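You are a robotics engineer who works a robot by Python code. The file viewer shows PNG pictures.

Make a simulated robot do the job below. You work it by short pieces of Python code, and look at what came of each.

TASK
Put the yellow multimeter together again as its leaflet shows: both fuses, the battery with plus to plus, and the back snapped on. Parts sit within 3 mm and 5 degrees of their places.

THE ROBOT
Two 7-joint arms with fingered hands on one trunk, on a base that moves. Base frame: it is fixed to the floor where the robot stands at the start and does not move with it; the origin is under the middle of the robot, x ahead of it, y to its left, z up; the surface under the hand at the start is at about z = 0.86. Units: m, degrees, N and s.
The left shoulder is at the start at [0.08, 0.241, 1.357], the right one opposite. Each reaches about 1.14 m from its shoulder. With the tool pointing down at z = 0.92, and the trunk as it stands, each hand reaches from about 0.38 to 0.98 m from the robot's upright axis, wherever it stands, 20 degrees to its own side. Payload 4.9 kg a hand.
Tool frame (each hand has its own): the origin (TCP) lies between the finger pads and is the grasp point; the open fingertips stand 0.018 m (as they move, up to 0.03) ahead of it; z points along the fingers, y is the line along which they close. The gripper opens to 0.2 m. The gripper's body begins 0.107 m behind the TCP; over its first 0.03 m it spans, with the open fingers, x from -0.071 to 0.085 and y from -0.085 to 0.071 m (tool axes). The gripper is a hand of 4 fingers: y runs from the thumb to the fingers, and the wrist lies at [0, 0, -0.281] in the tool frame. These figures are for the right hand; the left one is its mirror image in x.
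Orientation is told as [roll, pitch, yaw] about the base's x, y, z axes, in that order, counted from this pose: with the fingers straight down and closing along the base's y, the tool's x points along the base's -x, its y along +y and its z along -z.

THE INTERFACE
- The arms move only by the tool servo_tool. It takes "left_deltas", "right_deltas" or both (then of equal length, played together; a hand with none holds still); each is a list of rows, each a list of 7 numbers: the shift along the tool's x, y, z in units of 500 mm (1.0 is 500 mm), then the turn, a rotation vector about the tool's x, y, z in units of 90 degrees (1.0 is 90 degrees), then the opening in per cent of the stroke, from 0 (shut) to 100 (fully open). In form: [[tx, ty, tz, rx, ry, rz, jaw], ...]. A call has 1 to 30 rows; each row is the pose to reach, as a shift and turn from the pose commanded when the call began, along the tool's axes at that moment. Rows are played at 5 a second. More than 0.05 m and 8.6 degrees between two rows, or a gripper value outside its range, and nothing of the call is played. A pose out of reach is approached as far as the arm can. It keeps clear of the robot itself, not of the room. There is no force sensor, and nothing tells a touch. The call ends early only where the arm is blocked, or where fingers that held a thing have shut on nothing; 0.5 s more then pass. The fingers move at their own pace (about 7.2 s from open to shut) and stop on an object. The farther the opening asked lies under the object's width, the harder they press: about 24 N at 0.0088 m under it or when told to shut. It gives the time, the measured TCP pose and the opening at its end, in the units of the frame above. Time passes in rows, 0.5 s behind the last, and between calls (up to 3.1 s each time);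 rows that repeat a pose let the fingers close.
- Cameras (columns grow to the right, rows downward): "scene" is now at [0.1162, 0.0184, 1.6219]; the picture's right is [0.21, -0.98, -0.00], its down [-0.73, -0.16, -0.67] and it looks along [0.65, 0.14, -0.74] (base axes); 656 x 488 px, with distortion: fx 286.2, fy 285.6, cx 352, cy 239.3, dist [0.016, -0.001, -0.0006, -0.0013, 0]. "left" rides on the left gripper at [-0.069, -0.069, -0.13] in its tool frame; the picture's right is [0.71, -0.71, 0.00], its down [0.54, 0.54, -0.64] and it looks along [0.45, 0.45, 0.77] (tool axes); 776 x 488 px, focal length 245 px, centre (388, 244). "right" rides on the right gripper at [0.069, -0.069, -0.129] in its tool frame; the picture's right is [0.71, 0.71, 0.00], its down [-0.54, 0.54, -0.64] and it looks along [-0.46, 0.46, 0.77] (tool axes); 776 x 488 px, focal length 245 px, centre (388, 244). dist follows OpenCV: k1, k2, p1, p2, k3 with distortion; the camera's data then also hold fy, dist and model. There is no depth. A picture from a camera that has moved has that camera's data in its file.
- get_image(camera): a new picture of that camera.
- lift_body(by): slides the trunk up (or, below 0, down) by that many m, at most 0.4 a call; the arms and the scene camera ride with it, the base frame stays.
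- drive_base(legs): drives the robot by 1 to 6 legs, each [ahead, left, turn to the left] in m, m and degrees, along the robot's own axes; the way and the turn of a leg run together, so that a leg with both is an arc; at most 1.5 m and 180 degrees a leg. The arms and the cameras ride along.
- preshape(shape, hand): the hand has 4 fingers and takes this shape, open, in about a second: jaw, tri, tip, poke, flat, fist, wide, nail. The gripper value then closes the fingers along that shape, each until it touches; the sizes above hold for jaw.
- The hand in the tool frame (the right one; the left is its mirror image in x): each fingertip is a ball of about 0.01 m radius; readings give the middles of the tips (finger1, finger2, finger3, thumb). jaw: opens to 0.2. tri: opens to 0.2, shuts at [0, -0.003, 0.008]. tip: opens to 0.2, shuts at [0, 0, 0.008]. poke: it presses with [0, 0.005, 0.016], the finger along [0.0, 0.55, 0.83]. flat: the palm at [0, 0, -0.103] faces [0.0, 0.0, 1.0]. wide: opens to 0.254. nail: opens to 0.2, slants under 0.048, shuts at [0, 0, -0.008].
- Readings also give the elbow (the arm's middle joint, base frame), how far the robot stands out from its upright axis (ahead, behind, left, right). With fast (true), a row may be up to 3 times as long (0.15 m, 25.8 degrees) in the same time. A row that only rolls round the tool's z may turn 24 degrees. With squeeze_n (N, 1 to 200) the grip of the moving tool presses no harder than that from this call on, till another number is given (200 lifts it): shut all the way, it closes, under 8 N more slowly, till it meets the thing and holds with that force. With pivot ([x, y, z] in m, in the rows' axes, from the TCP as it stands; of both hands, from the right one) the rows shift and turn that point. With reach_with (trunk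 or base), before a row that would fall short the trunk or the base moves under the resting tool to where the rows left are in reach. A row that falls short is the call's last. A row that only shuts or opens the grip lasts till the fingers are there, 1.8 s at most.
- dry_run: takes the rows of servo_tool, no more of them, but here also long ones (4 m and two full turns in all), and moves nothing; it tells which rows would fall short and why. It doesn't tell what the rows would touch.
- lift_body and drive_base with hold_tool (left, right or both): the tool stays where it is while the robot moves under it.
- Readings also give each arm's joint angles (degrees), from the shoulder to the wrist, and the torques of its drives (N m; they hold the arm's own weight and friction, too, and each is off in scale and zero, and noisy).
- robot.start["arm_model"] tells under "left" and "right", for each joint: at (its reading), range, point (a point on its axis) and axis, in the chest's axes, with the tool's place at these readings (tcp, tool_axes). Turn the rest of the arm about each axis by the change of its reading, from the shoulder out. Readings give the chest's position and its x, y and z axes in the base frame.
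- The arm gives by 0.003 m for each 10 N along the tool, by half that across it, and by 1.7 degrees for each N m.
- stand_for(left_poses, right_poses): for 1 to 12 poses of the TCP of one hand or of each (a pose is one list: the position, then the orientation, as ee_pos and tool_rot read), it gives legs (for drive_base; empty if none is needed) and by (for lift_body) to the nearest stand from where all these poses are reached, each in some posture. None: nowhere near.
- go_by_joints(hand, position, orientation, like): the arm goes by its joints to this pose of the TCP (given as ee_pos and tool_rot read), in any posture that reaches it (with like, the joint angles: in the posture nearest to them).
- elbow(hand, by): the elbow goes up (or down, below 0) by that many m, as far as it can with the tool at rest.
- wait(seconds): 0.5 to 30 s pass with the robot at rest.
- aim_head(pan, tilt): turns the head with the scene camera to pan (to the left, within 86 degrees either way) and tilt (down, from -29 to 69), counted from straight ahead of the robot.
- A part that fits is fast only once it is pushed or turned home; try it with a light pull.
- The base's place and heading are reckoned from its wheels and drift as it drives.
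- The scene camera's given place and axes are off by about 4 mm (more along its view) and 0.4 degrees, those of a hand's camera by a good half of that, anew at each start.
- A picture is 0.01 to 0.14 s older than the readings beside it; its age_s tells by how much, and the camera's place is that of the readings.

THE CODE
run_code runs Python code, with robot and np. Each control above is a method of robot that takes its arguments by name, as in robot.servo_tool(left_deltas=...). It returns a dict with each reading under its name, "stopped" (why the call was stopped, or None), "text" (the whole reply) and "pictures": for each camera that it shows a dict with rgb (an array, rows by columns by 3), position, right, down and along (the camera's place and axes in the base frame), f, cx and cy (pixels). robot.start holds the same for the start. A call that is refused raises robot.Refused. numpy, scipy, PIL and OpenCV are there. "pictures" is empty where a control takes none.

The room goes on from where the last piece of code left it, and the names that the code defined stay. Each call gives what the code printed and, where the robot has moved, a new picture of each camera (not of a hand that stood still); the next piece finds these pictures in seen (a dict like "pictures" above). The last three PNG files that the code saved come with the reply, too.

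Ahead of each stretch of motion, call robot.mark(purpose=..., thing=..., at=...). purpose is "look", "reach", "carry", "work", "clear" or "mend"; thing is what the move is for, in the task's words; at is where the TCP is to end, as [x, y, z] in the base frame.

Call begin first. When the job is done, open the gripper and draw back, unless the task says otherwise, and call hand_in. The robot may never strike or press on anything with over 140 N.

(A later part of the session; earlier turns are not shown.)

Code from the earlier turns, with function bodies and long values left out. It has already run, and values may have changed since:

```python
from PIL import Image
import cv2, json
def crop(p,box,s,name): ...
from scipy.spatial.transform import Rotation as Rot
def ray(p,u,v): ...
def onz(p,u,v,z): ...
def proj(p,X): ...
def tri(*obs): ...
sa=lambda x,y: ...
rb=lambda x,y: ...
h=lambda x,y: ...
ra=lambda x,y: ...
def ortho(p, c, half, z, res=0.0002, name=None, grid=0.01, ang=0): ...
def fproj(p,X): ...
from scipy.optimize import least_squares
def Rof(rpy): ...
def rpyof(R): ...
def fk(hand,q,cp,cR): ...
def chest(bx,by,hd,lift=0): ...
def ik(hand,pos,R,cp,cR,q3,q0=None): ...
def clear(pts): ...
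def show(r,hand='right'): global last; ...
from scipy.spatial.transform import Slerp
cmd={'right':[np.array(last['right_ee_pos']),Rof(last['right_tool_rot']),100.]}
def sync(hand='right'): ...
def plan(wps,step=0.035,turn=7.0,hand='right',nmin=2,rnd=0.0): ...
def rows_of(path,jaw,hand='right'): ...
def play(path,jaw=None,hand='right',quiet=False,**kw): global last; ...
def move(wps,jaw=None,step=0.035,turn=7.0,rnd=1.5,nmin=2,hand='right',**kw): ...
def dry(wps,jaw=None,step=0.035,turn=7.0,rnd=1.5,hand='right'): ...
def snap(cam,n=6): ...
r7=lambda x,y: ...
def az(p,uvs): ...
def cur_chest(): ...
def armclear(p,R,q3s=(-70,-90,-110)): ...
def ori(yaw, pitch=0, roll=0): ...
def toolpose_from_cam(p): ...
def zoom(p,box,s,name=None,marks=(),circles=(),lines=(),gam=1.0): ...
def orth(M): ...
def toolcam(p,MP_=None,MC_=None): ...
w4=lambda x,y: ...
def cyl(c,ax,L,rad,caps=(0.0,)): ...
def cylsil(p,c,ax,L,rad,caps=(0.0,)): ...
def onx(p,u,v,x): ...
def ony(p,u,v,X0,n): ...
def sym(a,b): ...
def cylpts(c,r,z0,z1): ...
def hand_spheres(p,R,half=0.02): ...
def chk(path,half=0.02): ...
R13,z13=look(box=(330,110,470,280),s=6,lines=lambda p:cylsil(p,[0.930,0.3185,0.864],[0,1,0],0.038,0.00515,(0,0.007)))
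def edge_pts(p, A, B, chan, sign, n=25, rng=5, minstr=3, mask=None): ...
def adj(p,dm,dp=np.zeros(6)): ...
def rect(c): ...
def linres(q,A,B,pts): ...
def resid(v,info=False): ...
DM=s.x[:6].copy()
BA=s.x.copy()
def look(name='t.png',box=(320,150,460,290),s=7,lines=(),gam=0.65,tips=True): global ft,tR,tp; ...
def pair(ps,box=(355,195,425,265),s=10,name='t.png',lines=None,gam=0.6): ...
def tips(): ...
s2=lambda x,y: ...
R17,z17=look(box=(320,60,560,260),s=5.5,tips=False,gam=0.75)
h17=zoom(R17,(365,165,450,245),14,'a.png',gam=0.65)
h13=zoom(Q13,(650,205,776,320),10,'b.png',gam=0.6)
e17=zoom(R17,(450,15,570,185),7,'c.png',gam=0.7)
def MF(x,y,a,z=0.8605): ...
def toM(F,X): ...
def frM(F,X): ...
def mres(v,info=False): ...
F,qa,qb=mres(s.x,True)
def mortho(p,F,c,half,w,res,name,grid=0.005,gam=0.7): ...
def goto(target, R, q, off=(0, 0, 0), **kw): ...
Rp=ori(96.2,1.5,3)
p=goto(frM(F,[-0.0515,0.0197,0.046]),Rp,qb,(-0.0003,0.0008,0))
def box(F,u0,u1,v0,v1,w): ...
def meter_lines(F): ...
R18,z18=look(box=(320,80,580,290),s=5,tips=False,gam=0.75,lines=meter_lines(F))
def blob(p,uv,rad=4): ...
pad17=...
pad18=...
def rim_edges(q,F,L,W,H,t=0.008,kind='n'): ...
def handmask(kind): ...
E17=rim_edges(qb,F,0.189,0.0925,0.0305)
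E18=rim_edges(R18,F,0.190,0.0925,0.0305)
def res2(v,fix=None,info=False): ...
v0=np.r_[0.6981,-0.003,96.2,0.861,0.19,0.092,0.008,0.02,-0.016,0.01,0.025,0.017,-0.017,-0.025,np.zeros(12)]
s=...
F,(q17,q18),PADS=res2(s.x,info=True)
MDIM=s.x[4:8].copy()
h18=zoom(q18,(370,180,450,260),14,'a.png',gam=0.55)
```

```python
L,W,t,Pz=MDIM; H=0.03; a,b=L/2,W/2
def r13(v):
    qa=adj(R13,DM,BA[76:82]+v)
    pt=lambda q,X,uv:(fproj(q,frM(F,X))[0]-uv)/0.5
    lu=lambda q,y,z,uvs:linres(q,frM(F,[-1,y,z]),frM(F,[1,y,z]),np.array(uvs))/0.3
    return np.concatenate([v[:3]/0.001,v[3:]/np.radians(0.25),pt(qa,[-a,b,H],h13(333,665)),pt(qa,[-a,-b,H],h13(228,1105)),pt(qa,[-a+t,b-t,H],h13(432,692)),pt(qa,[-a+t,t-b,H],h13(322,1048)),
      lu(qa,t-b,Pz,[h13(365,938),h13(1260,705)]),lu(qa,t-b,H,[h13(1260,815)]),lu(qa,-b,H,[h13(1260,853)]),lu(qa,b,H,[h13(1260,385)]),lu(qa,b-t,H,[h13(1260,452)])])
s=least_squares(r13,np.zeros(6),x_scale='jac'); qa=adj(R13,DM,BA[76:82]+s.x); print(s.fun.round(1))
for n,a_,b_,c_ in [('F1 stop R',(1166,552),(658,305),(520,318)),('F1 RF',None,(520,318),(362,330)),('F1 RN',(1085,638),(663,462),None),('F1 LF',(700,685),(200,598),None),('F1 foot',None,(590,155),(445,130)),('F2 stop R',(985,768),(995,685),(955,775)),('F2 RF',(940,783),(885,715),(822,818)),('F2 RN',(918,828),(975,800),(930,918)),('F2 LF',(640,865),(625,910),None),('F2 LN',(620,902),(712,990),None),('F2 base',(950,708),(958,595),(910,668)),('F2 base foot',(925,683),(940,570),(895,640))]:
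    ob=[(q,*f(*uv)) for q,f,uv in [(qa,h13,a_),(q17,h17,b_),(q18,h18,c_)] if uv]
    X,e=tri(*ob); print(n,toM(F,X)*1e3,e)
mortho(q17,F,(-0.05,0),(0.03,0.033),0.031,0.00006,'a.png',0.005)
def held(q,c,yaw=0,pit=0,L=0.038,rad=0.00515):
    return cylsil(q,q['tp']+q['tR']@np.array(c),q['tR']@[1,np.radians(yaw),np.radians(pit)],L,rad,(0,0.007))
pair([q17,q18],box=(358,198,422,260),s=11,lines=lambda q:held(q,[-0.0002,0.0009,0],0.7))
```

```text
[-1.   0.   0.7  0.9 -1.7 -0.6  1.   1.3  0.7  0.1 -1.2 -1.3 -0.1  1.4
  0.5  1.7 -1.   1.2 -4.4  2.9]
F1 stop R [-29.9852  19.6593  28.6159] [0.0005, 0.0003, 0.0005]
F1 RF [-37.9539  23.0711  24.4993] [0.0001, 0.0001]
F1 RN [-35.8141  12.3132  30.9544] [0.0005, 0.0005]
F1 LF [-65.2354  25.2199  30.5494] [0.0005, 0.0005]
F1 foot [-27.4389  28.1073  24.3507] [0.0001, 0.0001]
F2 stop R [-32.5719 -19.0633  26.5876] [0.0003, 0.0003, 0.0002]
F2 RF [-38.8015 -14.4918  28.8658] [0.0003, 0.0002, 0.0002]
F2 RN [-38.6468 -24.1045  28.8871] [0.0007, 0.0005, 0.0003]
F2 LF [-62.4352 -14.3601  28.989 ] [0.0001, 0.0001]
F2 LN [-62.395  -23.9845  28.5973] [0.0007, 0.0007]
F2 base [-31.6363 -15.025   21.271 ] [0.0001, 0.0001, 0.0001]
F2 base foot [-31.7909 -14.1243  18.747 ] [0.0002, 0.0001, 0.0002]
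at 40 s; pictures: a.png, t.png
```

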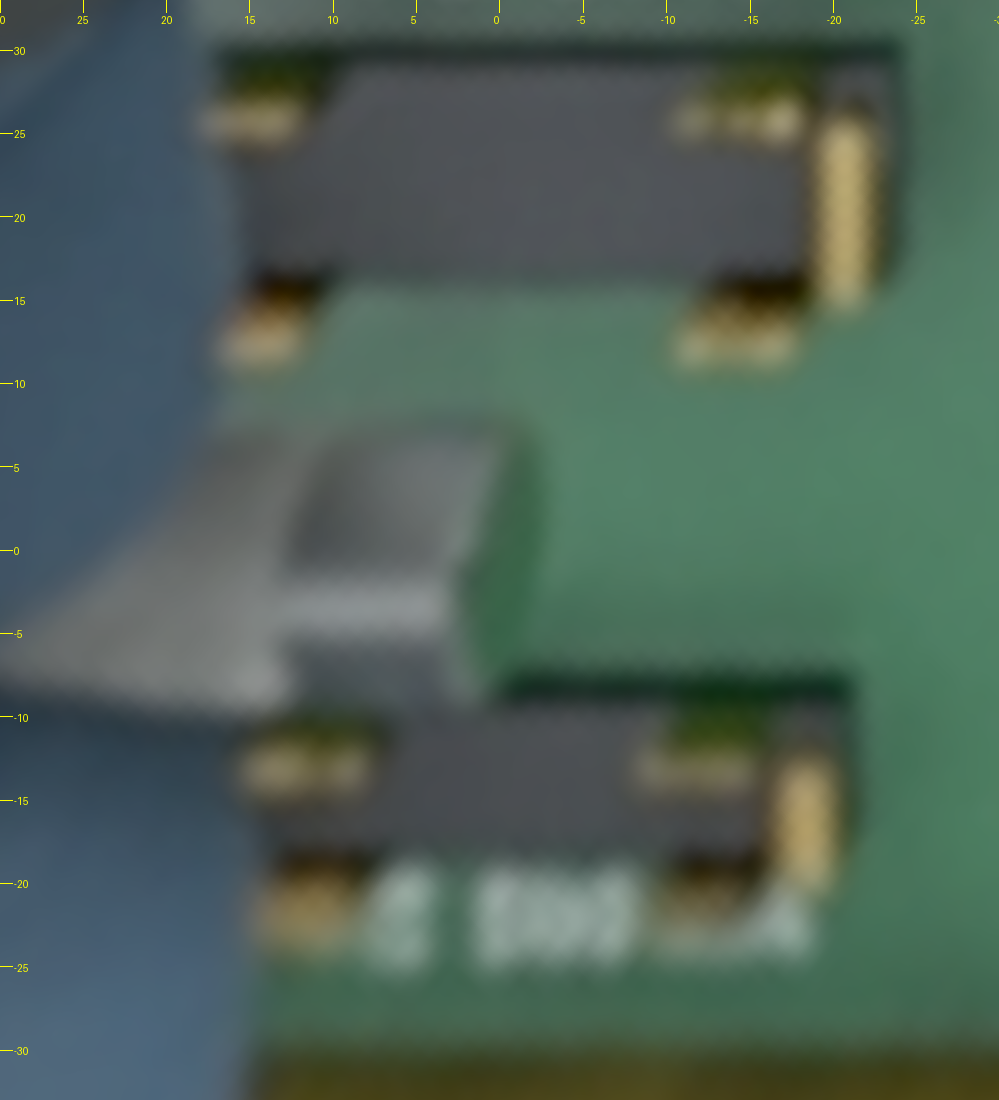

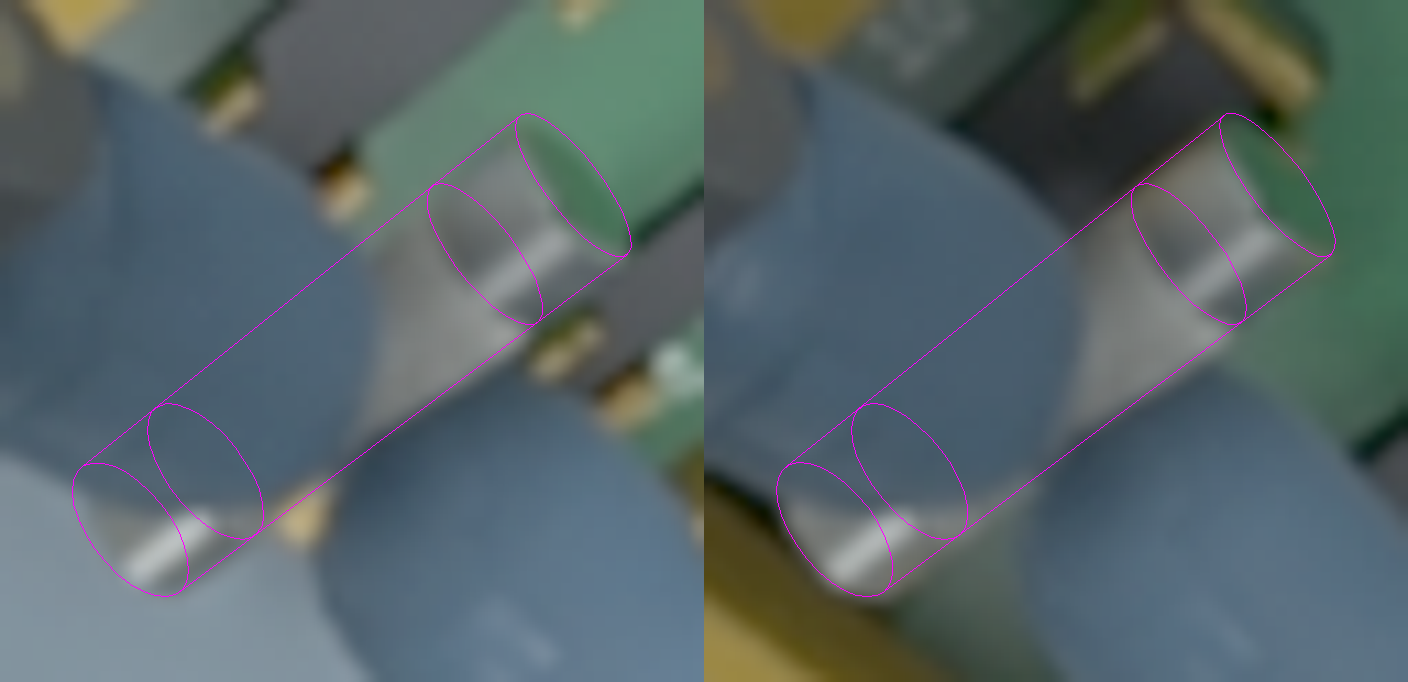

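```python
def ori2(yaw,pitch=0,roll=0): return Rof([0,0,yaw])@Rot.from_euler('y',pitch,degrees=True).as_matrix()@Rot.from_euler('x',roll,degrees=True).as_matrix()
def track(q,F0,usepads=True):
    # pose of the meter in this view's own coordinates (6 dof, tilt held near level)
    L,W,t,Pz=MDIM; H=0.03; Fc=F0
    for it in range(3):
        Ed=rim_edges(q,Fc,L,W,H,t); m=handmask('n'); pd=[]
        if usepads:
            for X in PADS:
                u=fproj(q,frM(Fc,X))[0]
                if 10<u[0]<766 and 10<u[1]<478 and not m[int(u[1]),int(u[0])]:
                    try: pd.append((X,blob(q,u)))
                    except Exception: pass
        mk=lambda v:(F0[0]+v[:3],Rot.from_rotvec(v[3:]).as_matrix()@F0[1])
        def res(v):
            Fx=mk(v); rr=[linres(q,*frM(Fx,f(L/2,W/2,t,H,Pz)),pts)/0.6 for n,f,pts in Ed]+[(fproj(q,frM(Fx,X))[0]-u)/0.3 for X,u in pd]
            rr=np.concatenate(rr); return np.r_[np.sign(rr)*np.sqrt(2*np.log1p(rr**2/2)),v[3:5]/np.radians(0.25)]
        s=least_squares(res,np.zeros(6) if it==0 else s.x,x_scale='jac'); Fc=mk(s.x)
    print('track shift',s.x[:3]*1e3,np.degrees(s.x[3:]),'n',len(s.fun),'pads',len(pd),'med',np.median(np.abs(s.fun)).round(2),'| tcp in meter',toM(Fc,q['tp'])*1e3)
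    q['F']=Fc; return Fc
HB=np.array([-0.0002,0.0009,-0.0004])
F18=track(q18,F)
Rp=ori2(96.5,5,6)
p=goto(frM(F18,[-0.0498,0.019,0.0355]),Rp,q18,HB); print(p)
r=play([((cmd['right'][0]+p)/2+[0,0,0.001],ori2(96.4,3.5,4.7)),(p+[0,0,0.002],Rp),(p,Rp)],jaw=0,squeeze_n=2.5)
R19,z19=look(name=None); F19=track(R19,F); print('fuse',toM(F19,R19['tp']+R19['tR']@HB)*1e3)
zoom(R19,(358,185,438,260),9,'a.png',gam=0.55); zoom(R19,(358,185,438,260),9,'b.png',gam=0.55,lines=held(R19,HB,0.7)+box(F19,-.0698,-.0314,.0138,.0242,.0286))
Image.fromarray(np.hstack([np.array(Image.open(n)) for n in('a.png','b.png')])).save('t.png')
import os; os.remove('a.png'); os.remove('b.png')
```

```text
track shift [0.1464 0.0583 0.1537] [0.1397 0.0898 0.0299] n 206 pads 12 med 0.2 | tcp in meter [-48.7015  19.4383  44.2475]
[0.7152 0.0484 0.8969]
t 40.6 stopped None
  ee_pos [0.7137, 0.0499, 0.8983]
  tool_rot [-6.0, 5.1, 96.6]
  width 0.0017
  fingertips [[0.1318, 0.0002, -0.0023], [0.0008, 0.0121, -0.0059], [-0.1322, 0.0002, -0.0023], [0.0002, -0.0107, -0.0082]]
  joint angles [33.6, 102.0, -125.8, 128.4, 72.9, -62.0, -60.0]
  joint torques [-0.2, 27.14, 11.62, 2.15, -0.06, 0.2, -0.04]
  elbow [0.8334, -0.2262, 1.4247]
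  base [0.2022, -0.0611, 29.7] chest [0.2071, -0.0555, 1.3556]
cam tcp [0.7133 0.0493 0.898 ] [-5.9244  5.0109 96.6211] cmd [0.7152 0.0484 0.8969] [-6.   5.  96.5]
track shift [-0.8211 -1.215   0.1925] [0.2744 0.0181 0.0556] n 220 pads 12 med 0.21 | tcp in meter [-50.4819  20.637   35.1329]
fuse [-50.702   19.6989  35.4183]
at 41 s; pictures: scene, right, t.png
```

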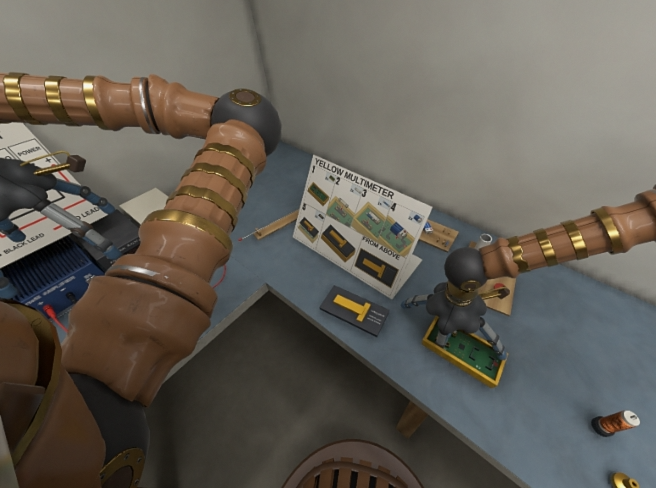

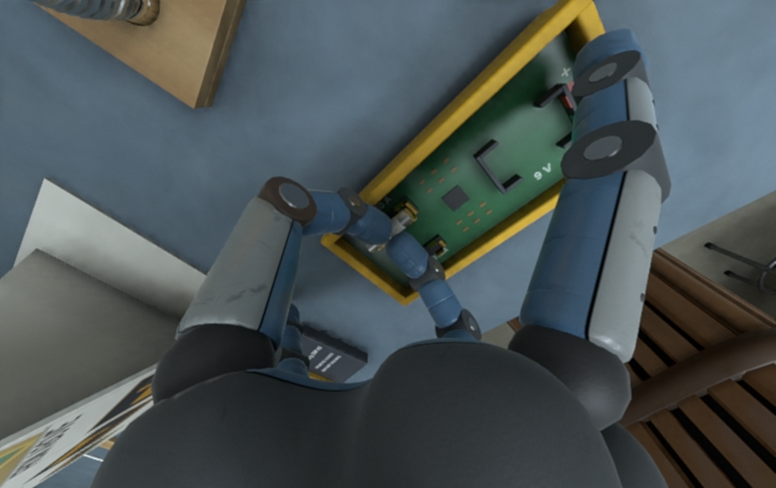

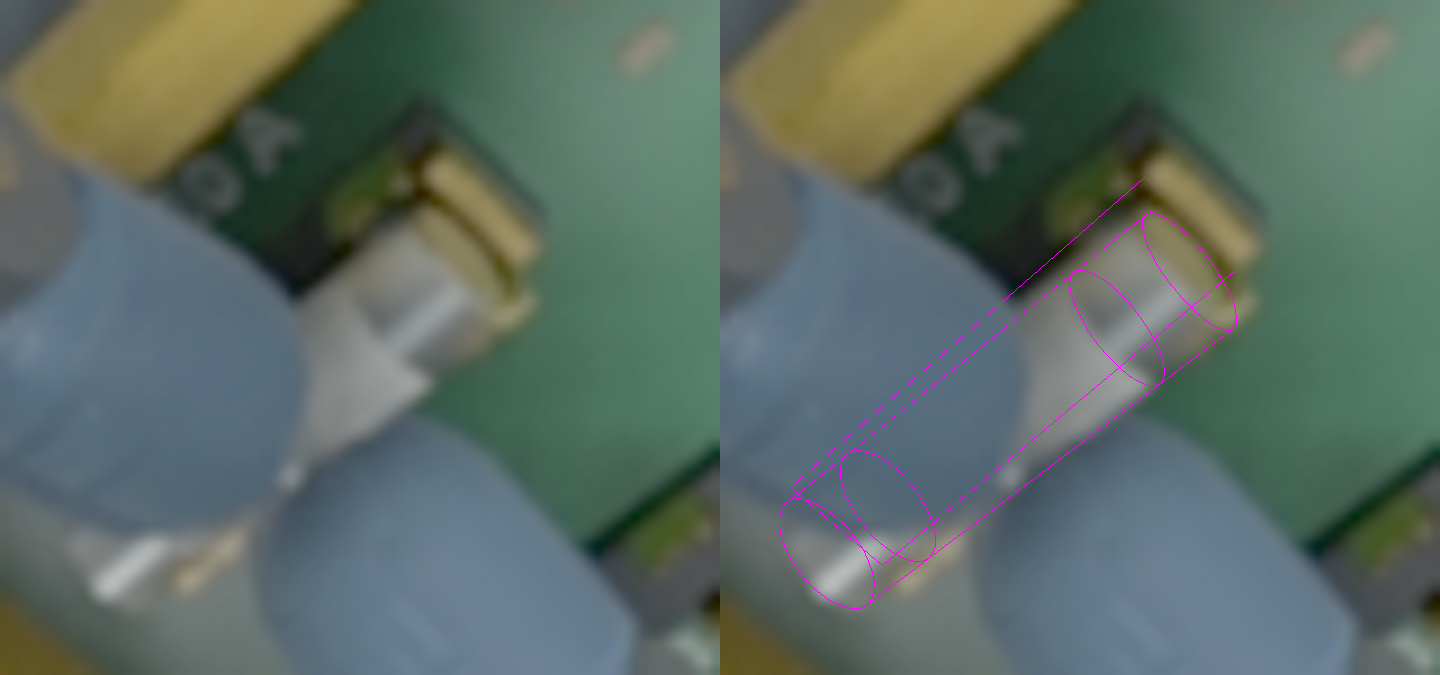

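```python
def nudge(*ds,R=None,jaw=None,**kw):
    p0,Rc,_=cmd['right']; R=Rc if R is None else R; sl=Slerp([0,len(ds)],Rot.from_matrix([Rc,R]))
    return play([(p0+F[1]@np.array(d)*1e-3,sl(i+1).as_matrix()) for i,d in enumerate(ds)],jaw=jaw,**kw)
def both(q,lines,box=(358,185,438,260),s=9,gam=0.55):
    zoom(q,box,s,'t.png',gam=gam); a=np.array(Image.open('t.png')); zoom(q,box,s,'t.png',gam=gam,lines=lines)
    Image.fromarray(np.hstack([a,np.array(Image.open('t.png'))])).save('t.png')
r=nudge((0.7,-0.6,-1),(0.7,-0.6,-3.5),(0.2,-0.6,-6),R=ori2(96.4,4.5,7))
R20,z20=look(name=None); F20=track(R20,F); print('fuse',toM(F20,R20['tp']+R20['tR']@HB)*1e3)
both(R20,held(R20,HB,0.7)+box(F20,-.0698,-.0314,.0138,.0242,.0286))
```

```text
t 41.6 stopped None
  ee_pos [0.7143, 0.0482, 0.8949]
  tool_rot [-7.0, 4.7, 96.5]
  width 0.0025
  fingertips [[0.1328, -0.0004, -0.0034], [0.0005, 0.0116, -0.0074], [-0.1325, -0.0004, -0.0038], [0.0002, -0.0107, -0.0082]]
  joint angles [33.6, 101.6, -126.3, 129.0, 70.5, -62.3, -58.3]
  joint torques [-0.56, 25.6, 10.16, 1.15, -0.35, 0.15, 0.07]
  elbow [0.8345, -0.2248, 1.4223]
  base [0.2022, -0.061, 29.7] chest [0.2066, -0.0551, 1.3557]
cam tcp [0.7142 0.048  0.8928] [-7.1189  4.7304 96.4472] cmd [0.7147 0.0481 0.8909] [-7.   4.5 96.4]
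track shift [ 0.2907 -1.9495 -1.0132] [ 0.1485 -0.0628  0.0267] n 217 pads 12 med 0.22 | tcp in meter [-49.8631  20.3993  31.2963]
fuse [-50.0819  19.4559  31.565 ]
at 42 s; pictures: scene, right, t.png
```

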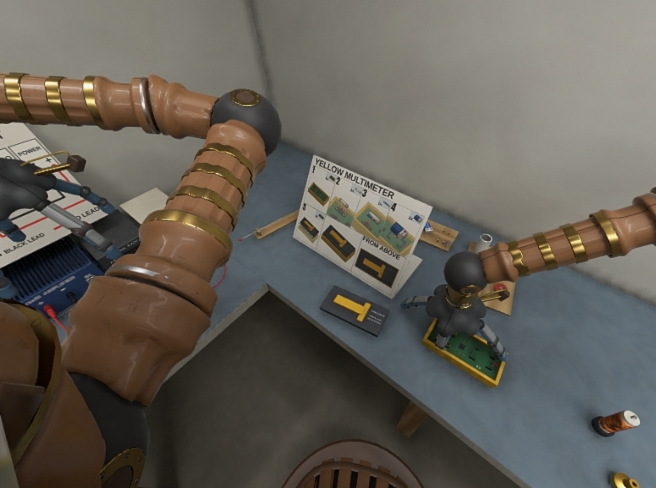

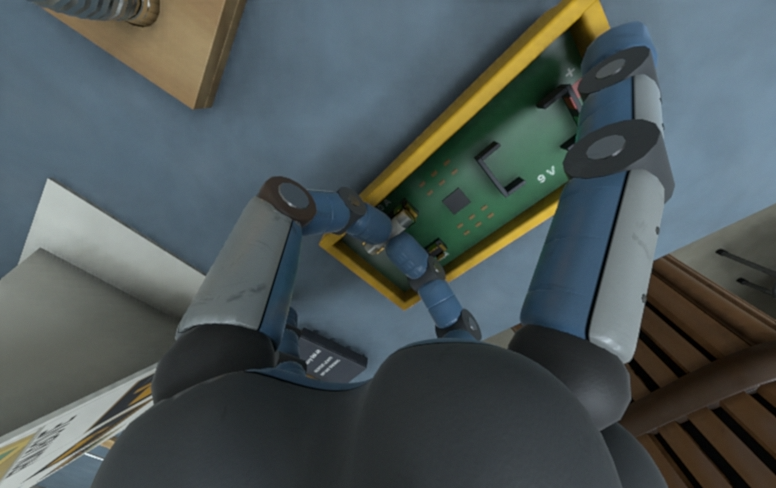

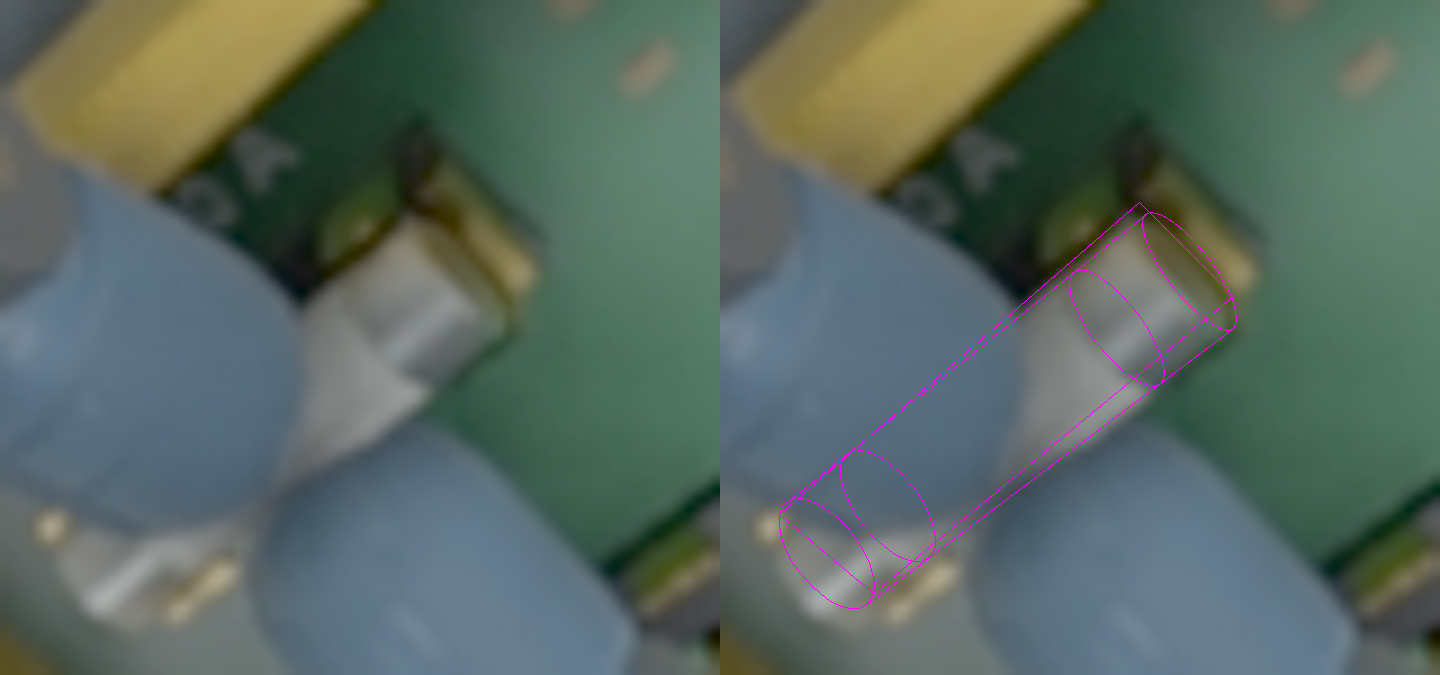

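```python
def onv(q,Fq,uv,v):
    o,d=ray(q,*uv); o=toM(Fq,o); d=d@Fq[1]; return (o+d*(v-o[1])/d[1])*1e3
def holder(Fq,vc,Lf,rad,wc,ws,cu):
    ls=[]
    for s in (1,-1):
        ls+=box(Fq,-.0506+s*(Lf/2+.0003),-.0506+s*(Lf/2+.0033),vc-rad-.0003,vc+rad+.0003,ws)
        for k in (1,-1): ls+=box(Fq,-.0506+s*(cu-.0037),-.0506+s*(cu+.0037),vc+k*(rad+.0004),vc+k*(rad+.0024),wc)
    return ls
hold1=lambda Fq:holder(Fq,.019,.038,.00515,.031,.0286,.0147)
hold2=lambda Fq:holder(Fq,-.0192,.032,.0032,.029,.0266,.0118)
bx=(358,195,426,262)
zz=zoom(R20,bx,16,'a.png',gam=0.5); zoom(R20,bx,16,'b.png',gam=0.5,lines=hold1(F20))
zoom(q17,(365,165,450,245),12,'c.png',gam=0.6,lines=hold1(F)+hold2(F))
f=lambda x,y:(358+x/9-.5,185+y/9-.5)
print(onv(R20,F20,f(466,274),.019),onv(R20,F20,f(106,569),.019))
```

```text
[-31.7601  19.      32.2079] [-69.6668  19.      30.9156]
at 42 s; pictures: a.png, b.png, c.png
```

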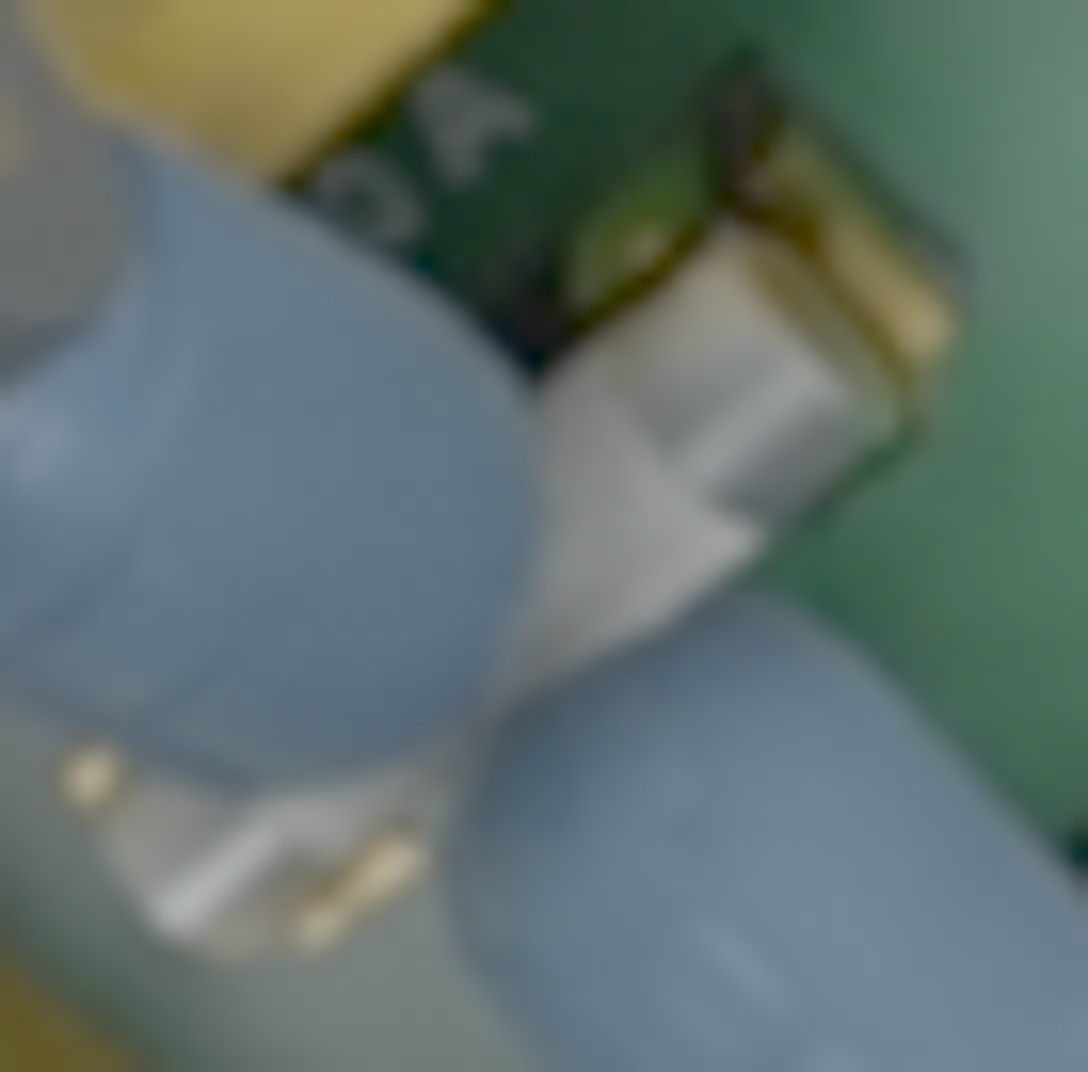

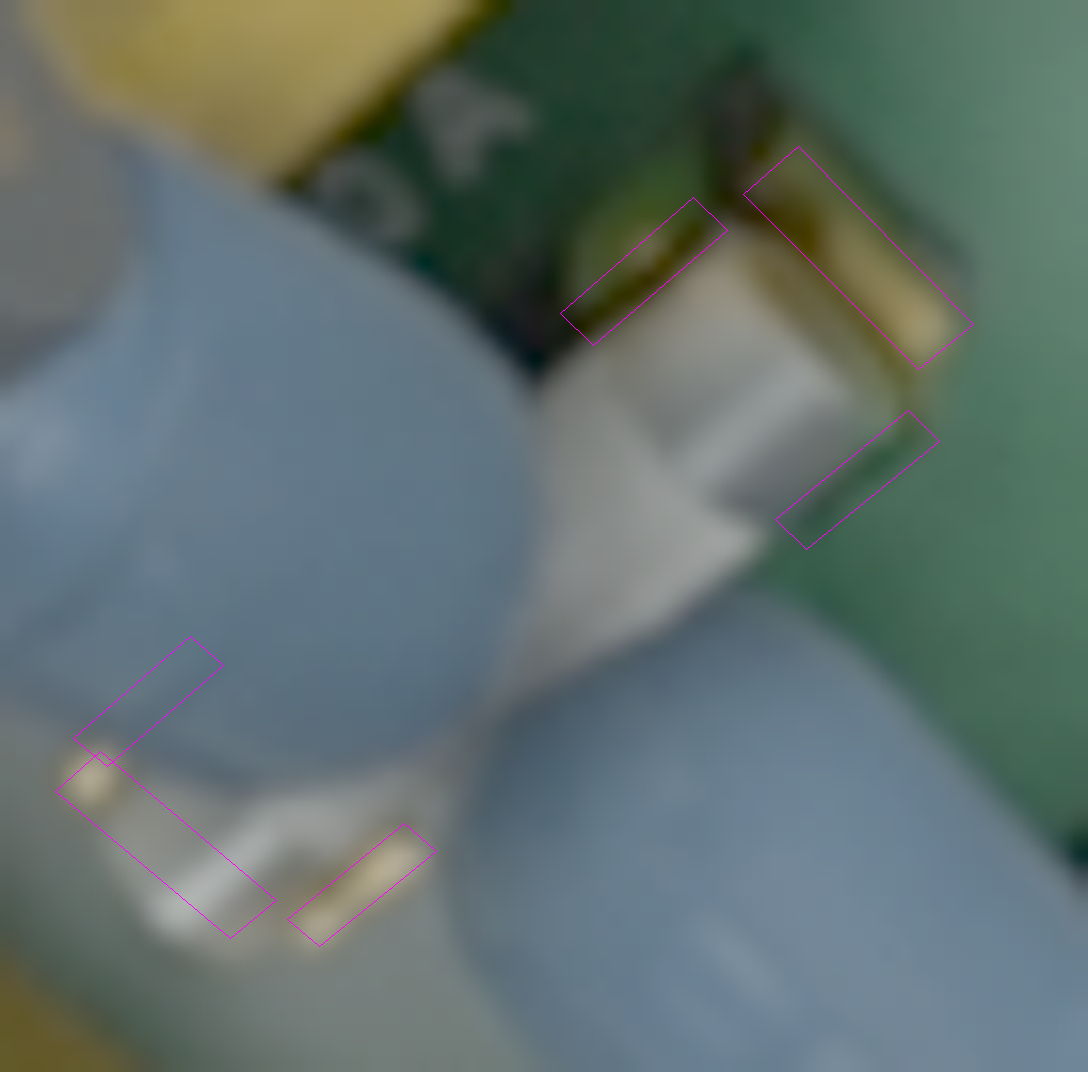

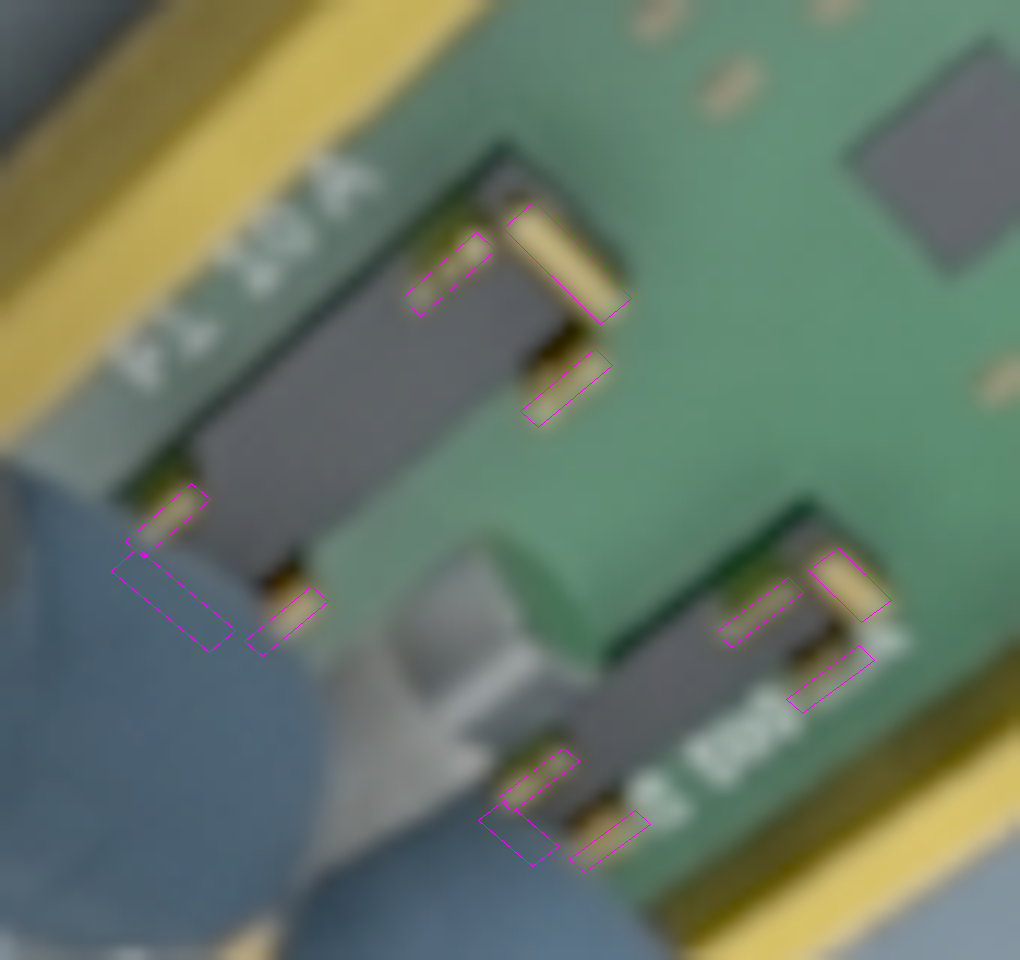

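```python
robot.mark(purpose='work',thing='large fuse',at=frM(F,[-0.0506,0.019,0.0267]).tolist())
r=nudge((0,-0.3,-1.5),(0,-0.3,-3.5),(0,-0.3,-5.5),squeeze_n=5)
R21,z21=look(name=None); F21=track(R21,F); print('fuse',toM(F21,R21['tp']+R21['tR']@HB)*1e3)
seat1=lambda q,w=0.0267:cylsil(q,frM(q['F'],[-.0506,.019,w]),q['F'][1][:,0],0.038,0.00515,(0,0.007))
both(R21,seat1(R21)+hold1(F21),box=(358,195,426,265),s=10)
```

```text
t 42.6 stopped None
  ee_pos [0.7142, 0.0489, 0.8911]
  tool_rot [-7.1, 4.7, 96.5]
  width 0.0025
  fingertips [[0.1239, 0.0001, 0.003], [0.0005, 0.0116, -0.0074], [-0.1236, -0.0006, 0.0033], [0.0002, -0.0107, -0.0082]]
  joint angles [33.5, 101.2, -126.6, 128.7, 70.1, -62.3, -58.3]
  joint torques [-1.04, 24.44, 8.22, 1.06, -0.13, 0.43, 0.03]
  elbow [0.8365, -0.2272, 1.4203]
  base [0.2022, -0.0611, 29.7] chest [0.2066, -0.0563, 1.355]
cam tcp [0.7139 0.0483 0.8896] [-7.0937  4.7071 96.5015] cmd [0.7144 0.0481 0.8854] [-7.   4.5 96.4]
track shift [-0.1138 -1.5981 -0.8443] [ 0.1339 -0.1237  0.0883] n 214 pads 12 med 0.19 | tcp in meter [-49.759   20.5596  27.8709]
fuse [-49.9777  19.6167  28.1411]
at 43 s; pictures: scene, right, t.png
```

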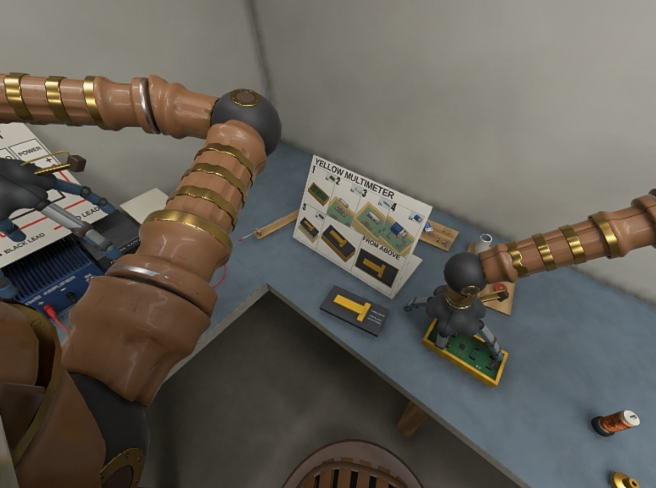

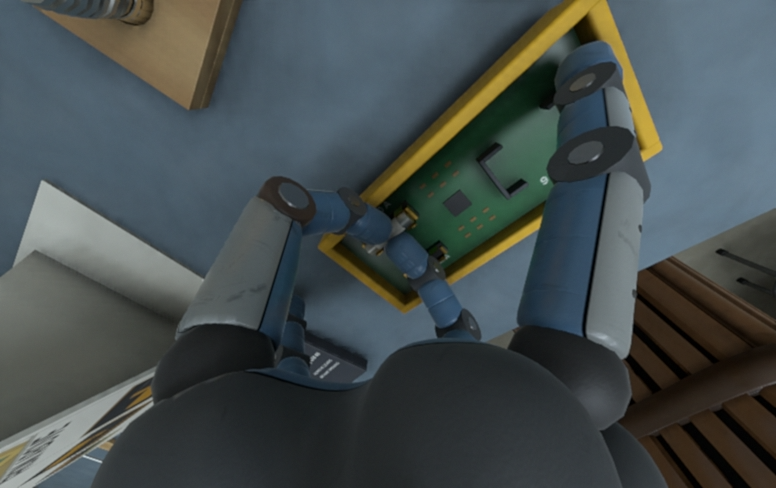

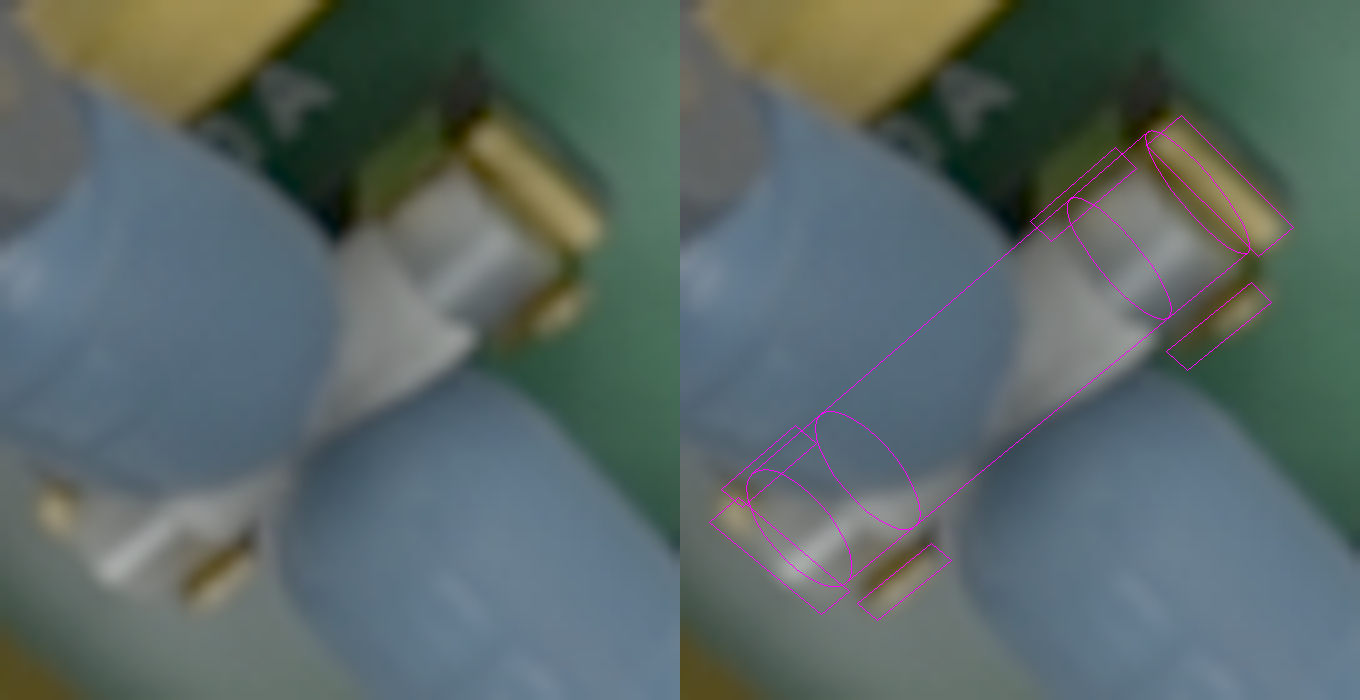

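```python
r=nudge((0,-0.2,-1.5),(0,-0.4,-3.5),R=ori2(96.4,4.7,9))
R22,z22=look(name=None); F22=track(R22,F); print('fuse',toM(F22,R22['tp']+R22['tR']@HB)*1e3)
both(R22,seat1(R22)+hold1(F22),box=(358,195,426,265),s=10)
```

```text
t 43.3 stopped None
  ee_pos [0.714, 0.0486, 0.89]
  tool_rot [-9.3, 5.0, 96.4]
  width 0.0034
  fingertips [[0.1239, -0.0017, 0.0026], [0.0001, 0.0107, -0.008], [-0.1219, 0.0, 0.0029], [0.0002, -0.0107, -0.0082]]
  joint angles [32.5, 100.9, -127.2, 129.5, 67.5, -63.9, -55.4]
  joint torques [-1.42, 19.87, 5.11, 2.14, 0.36, 1.34, 0.05]
  elbow [0.8342, -0.2155, 1.4166]
  base [0.2022, -0.0611, 29.7] chest [0.2062, -0.0564, 1.3551]
cam tcp [0.7135 0.0476 0.8904] [-9.2762  4.9502 96.3941] cmd [0.714  0.0481 0.8819] [-9.   4.7 96.4]
track shift [-0.3117 -2.2511  0.8083] [ 0.2057 -0.3112  0.0987] n 211 pads 12 med 0.22 | tcp in meter [-49.7824  20.4801  26.9731]
fuse [-50.0012  19.5282  27.2094]
at 43 s; pictures: scene, t.png
```

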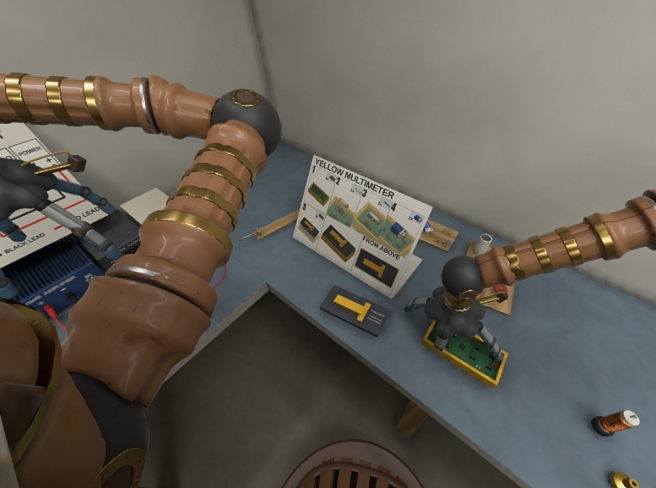

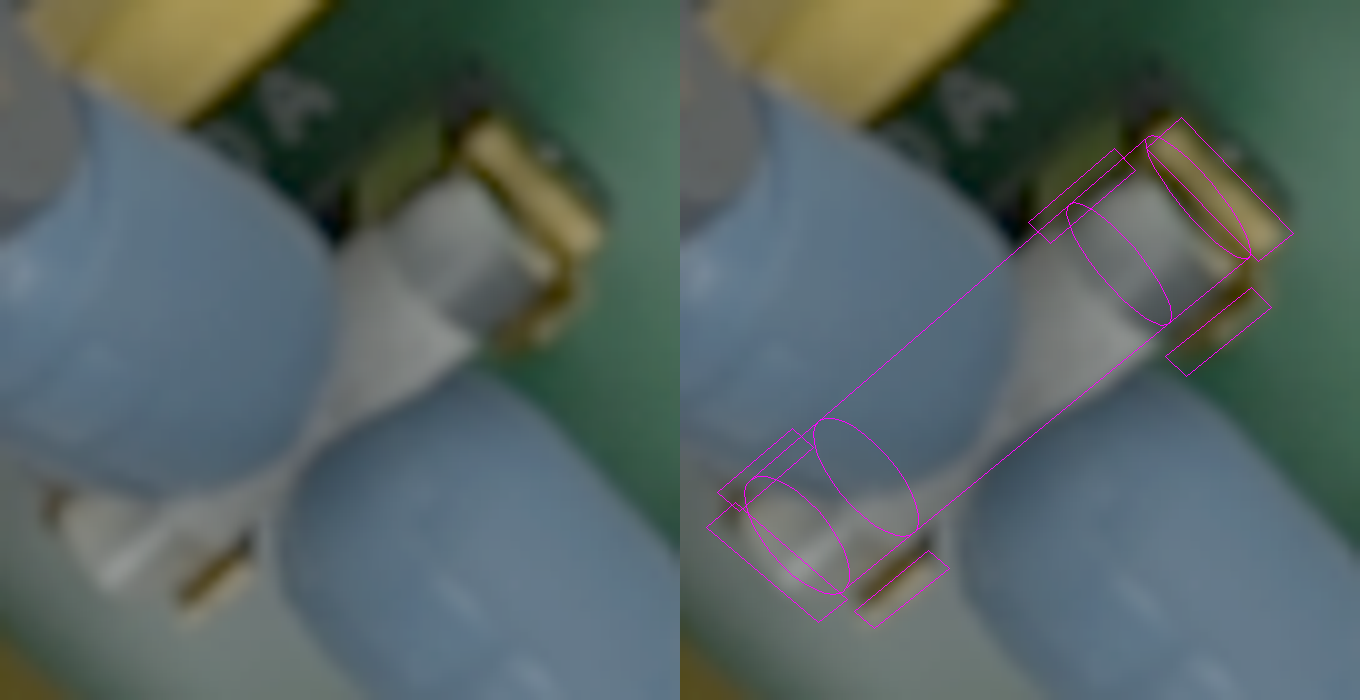

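```python
r=nudge((0,0.3,3),(0,0.6,6.5),(0,0.6,9),squeeze_n=4)
R23,z23=look(name=None); F23=track(R23,F); print('fuse',toM(F23,R23['tp']+R23['tR']@HB)*1e3)
both(R23,seat1(R23)+hold1(F23),box=(358,195,426,265),s=10)
```

```text
t 44.2 stopped None
  ee_pos [0.7136, 0.0492, 0.8915]
  tool_rot [-9.1, 4.9, 96.4]
  width 0.002
  fingertips [[0.1257, 0.0004, 0.0016], [0.0005, 0.0109, -0.0075], [-0.1248, -0.0006, 0.0024], [0.0005, -0.0112, -0.0066]]
  joint angles [32.8, 101.1, -126.9, 129.9, 67.6, -63.9, -55.4]
  joint torques [-0.23, 26.6, 10.75, 3.29, 0.11, -0.19, 0.06]
  elbow [0.8362, -0.2158, 1.4182]
  base [0.2022, -0.061, 29.7] chest [0.2076, -0.0562, 1.3558]
cam tcp [0.7138 0.0482 0.8925] [-9.0849  4.8393 96.3728] cmd [0.7146 0.0481 0.8909] [-9.   4.7 96.4]
track shift [ 0.0795 -1.5423  1.3234] [ 0.2626 -0.0339  0.0357] n 215 pads 12 med 0.2 | tcp in meter [-49.7226  20.1174  28.5473]
fuse [-49.9409  19.165   28.7825]
at 44 s; pictures: scene, t.png
```

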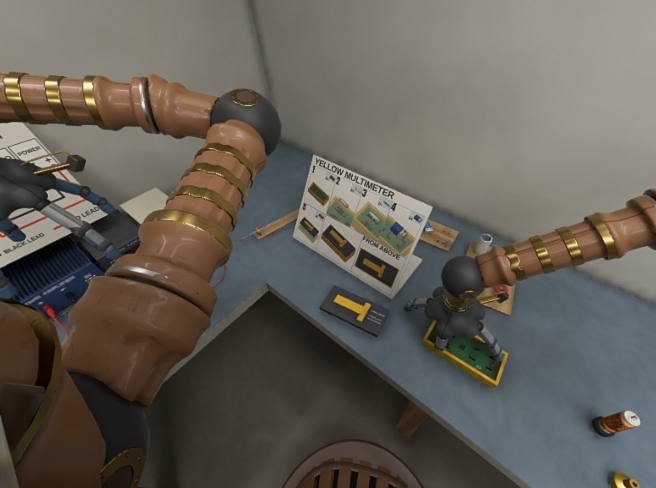

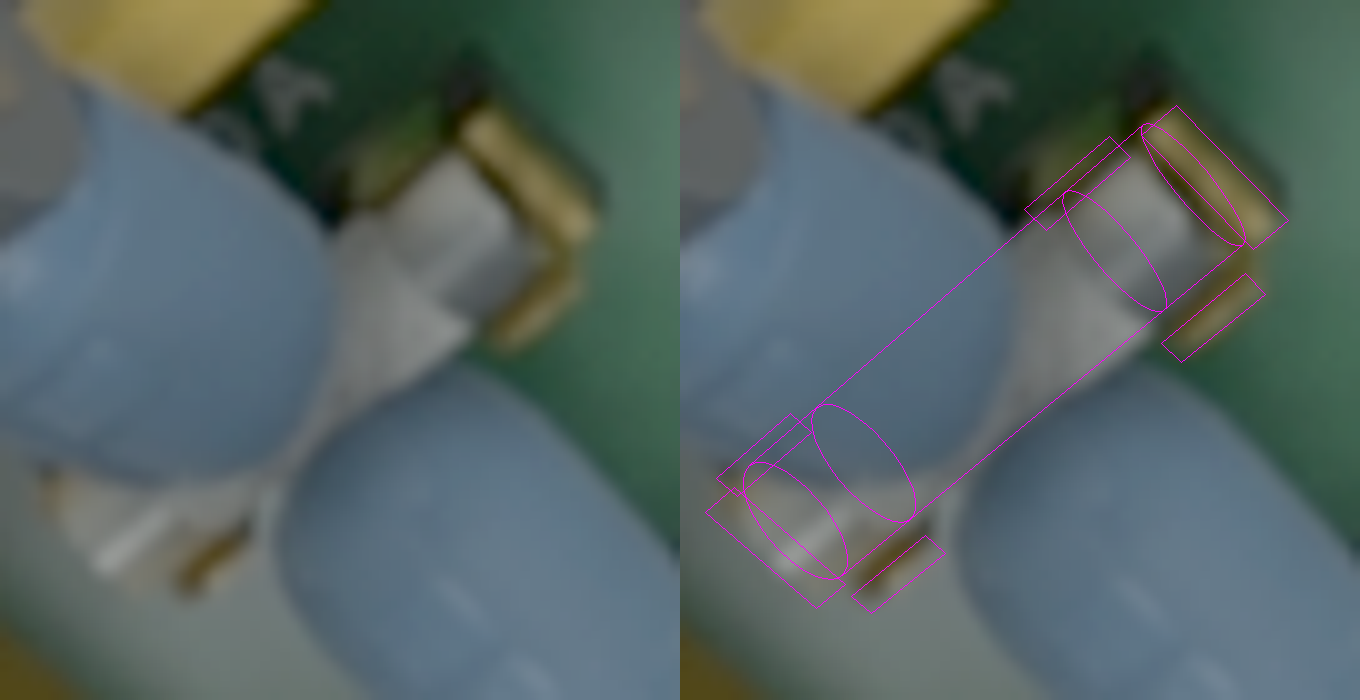

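```python
r=nudge((0,0,1.2),(0,0,2.7))
R24,z24=look(name=None); F24=track(R24,F); print('fuse',toM(F24,R24['tp']+R24['tR']@HB)*1e3)
both(R24,seat1(R24)+hold1(F24),box=(358,195,426,265),s=10)
```

```text
t 44.9 stopped None
  ee_pos [0.7129, 0.0489, 0.895]
  tool_rot [-9.1, 4.8, 96.4]
  width 0.0018
  fingertips [[0.1257, 0.0004, 0.0016], [0.0005, 0.0109, -0.0075], [-0.1248, -0.0006, 0.0024], [0.0005, -0.0112, -0.0066]]
  joint angles [32.9, 101.3, -126.7, 130.0, 67.9, -63.9, -55.5]
  joint torques [0.21, 28.73, 12.83, 2.57, -0.29, -0.31, -0.05]
  elbow [0.8392, -0.2233, 1.4184]
  base [0.2022, -0.0611, 29.7] chest [0.2075, -0.0562, 1.3559]
cam tcp [0.7143 0.0488 0.8923] [-9.1324  4.8101 96.386 ] cmd [0.7146 0.0481 0.8936] [-9.   4.7 96.4]
track shift [ 0.7952 -0.7979  0.0717] [ 0.3927 -0.1858  0.0552] n 216 pads 12 med 0.19 | tcp in meter [-49.7288  19.9934  29.4338]
fuse [-49.9475  19.0415  29.6706]
at 45 s; pictures: scene, t.png
```

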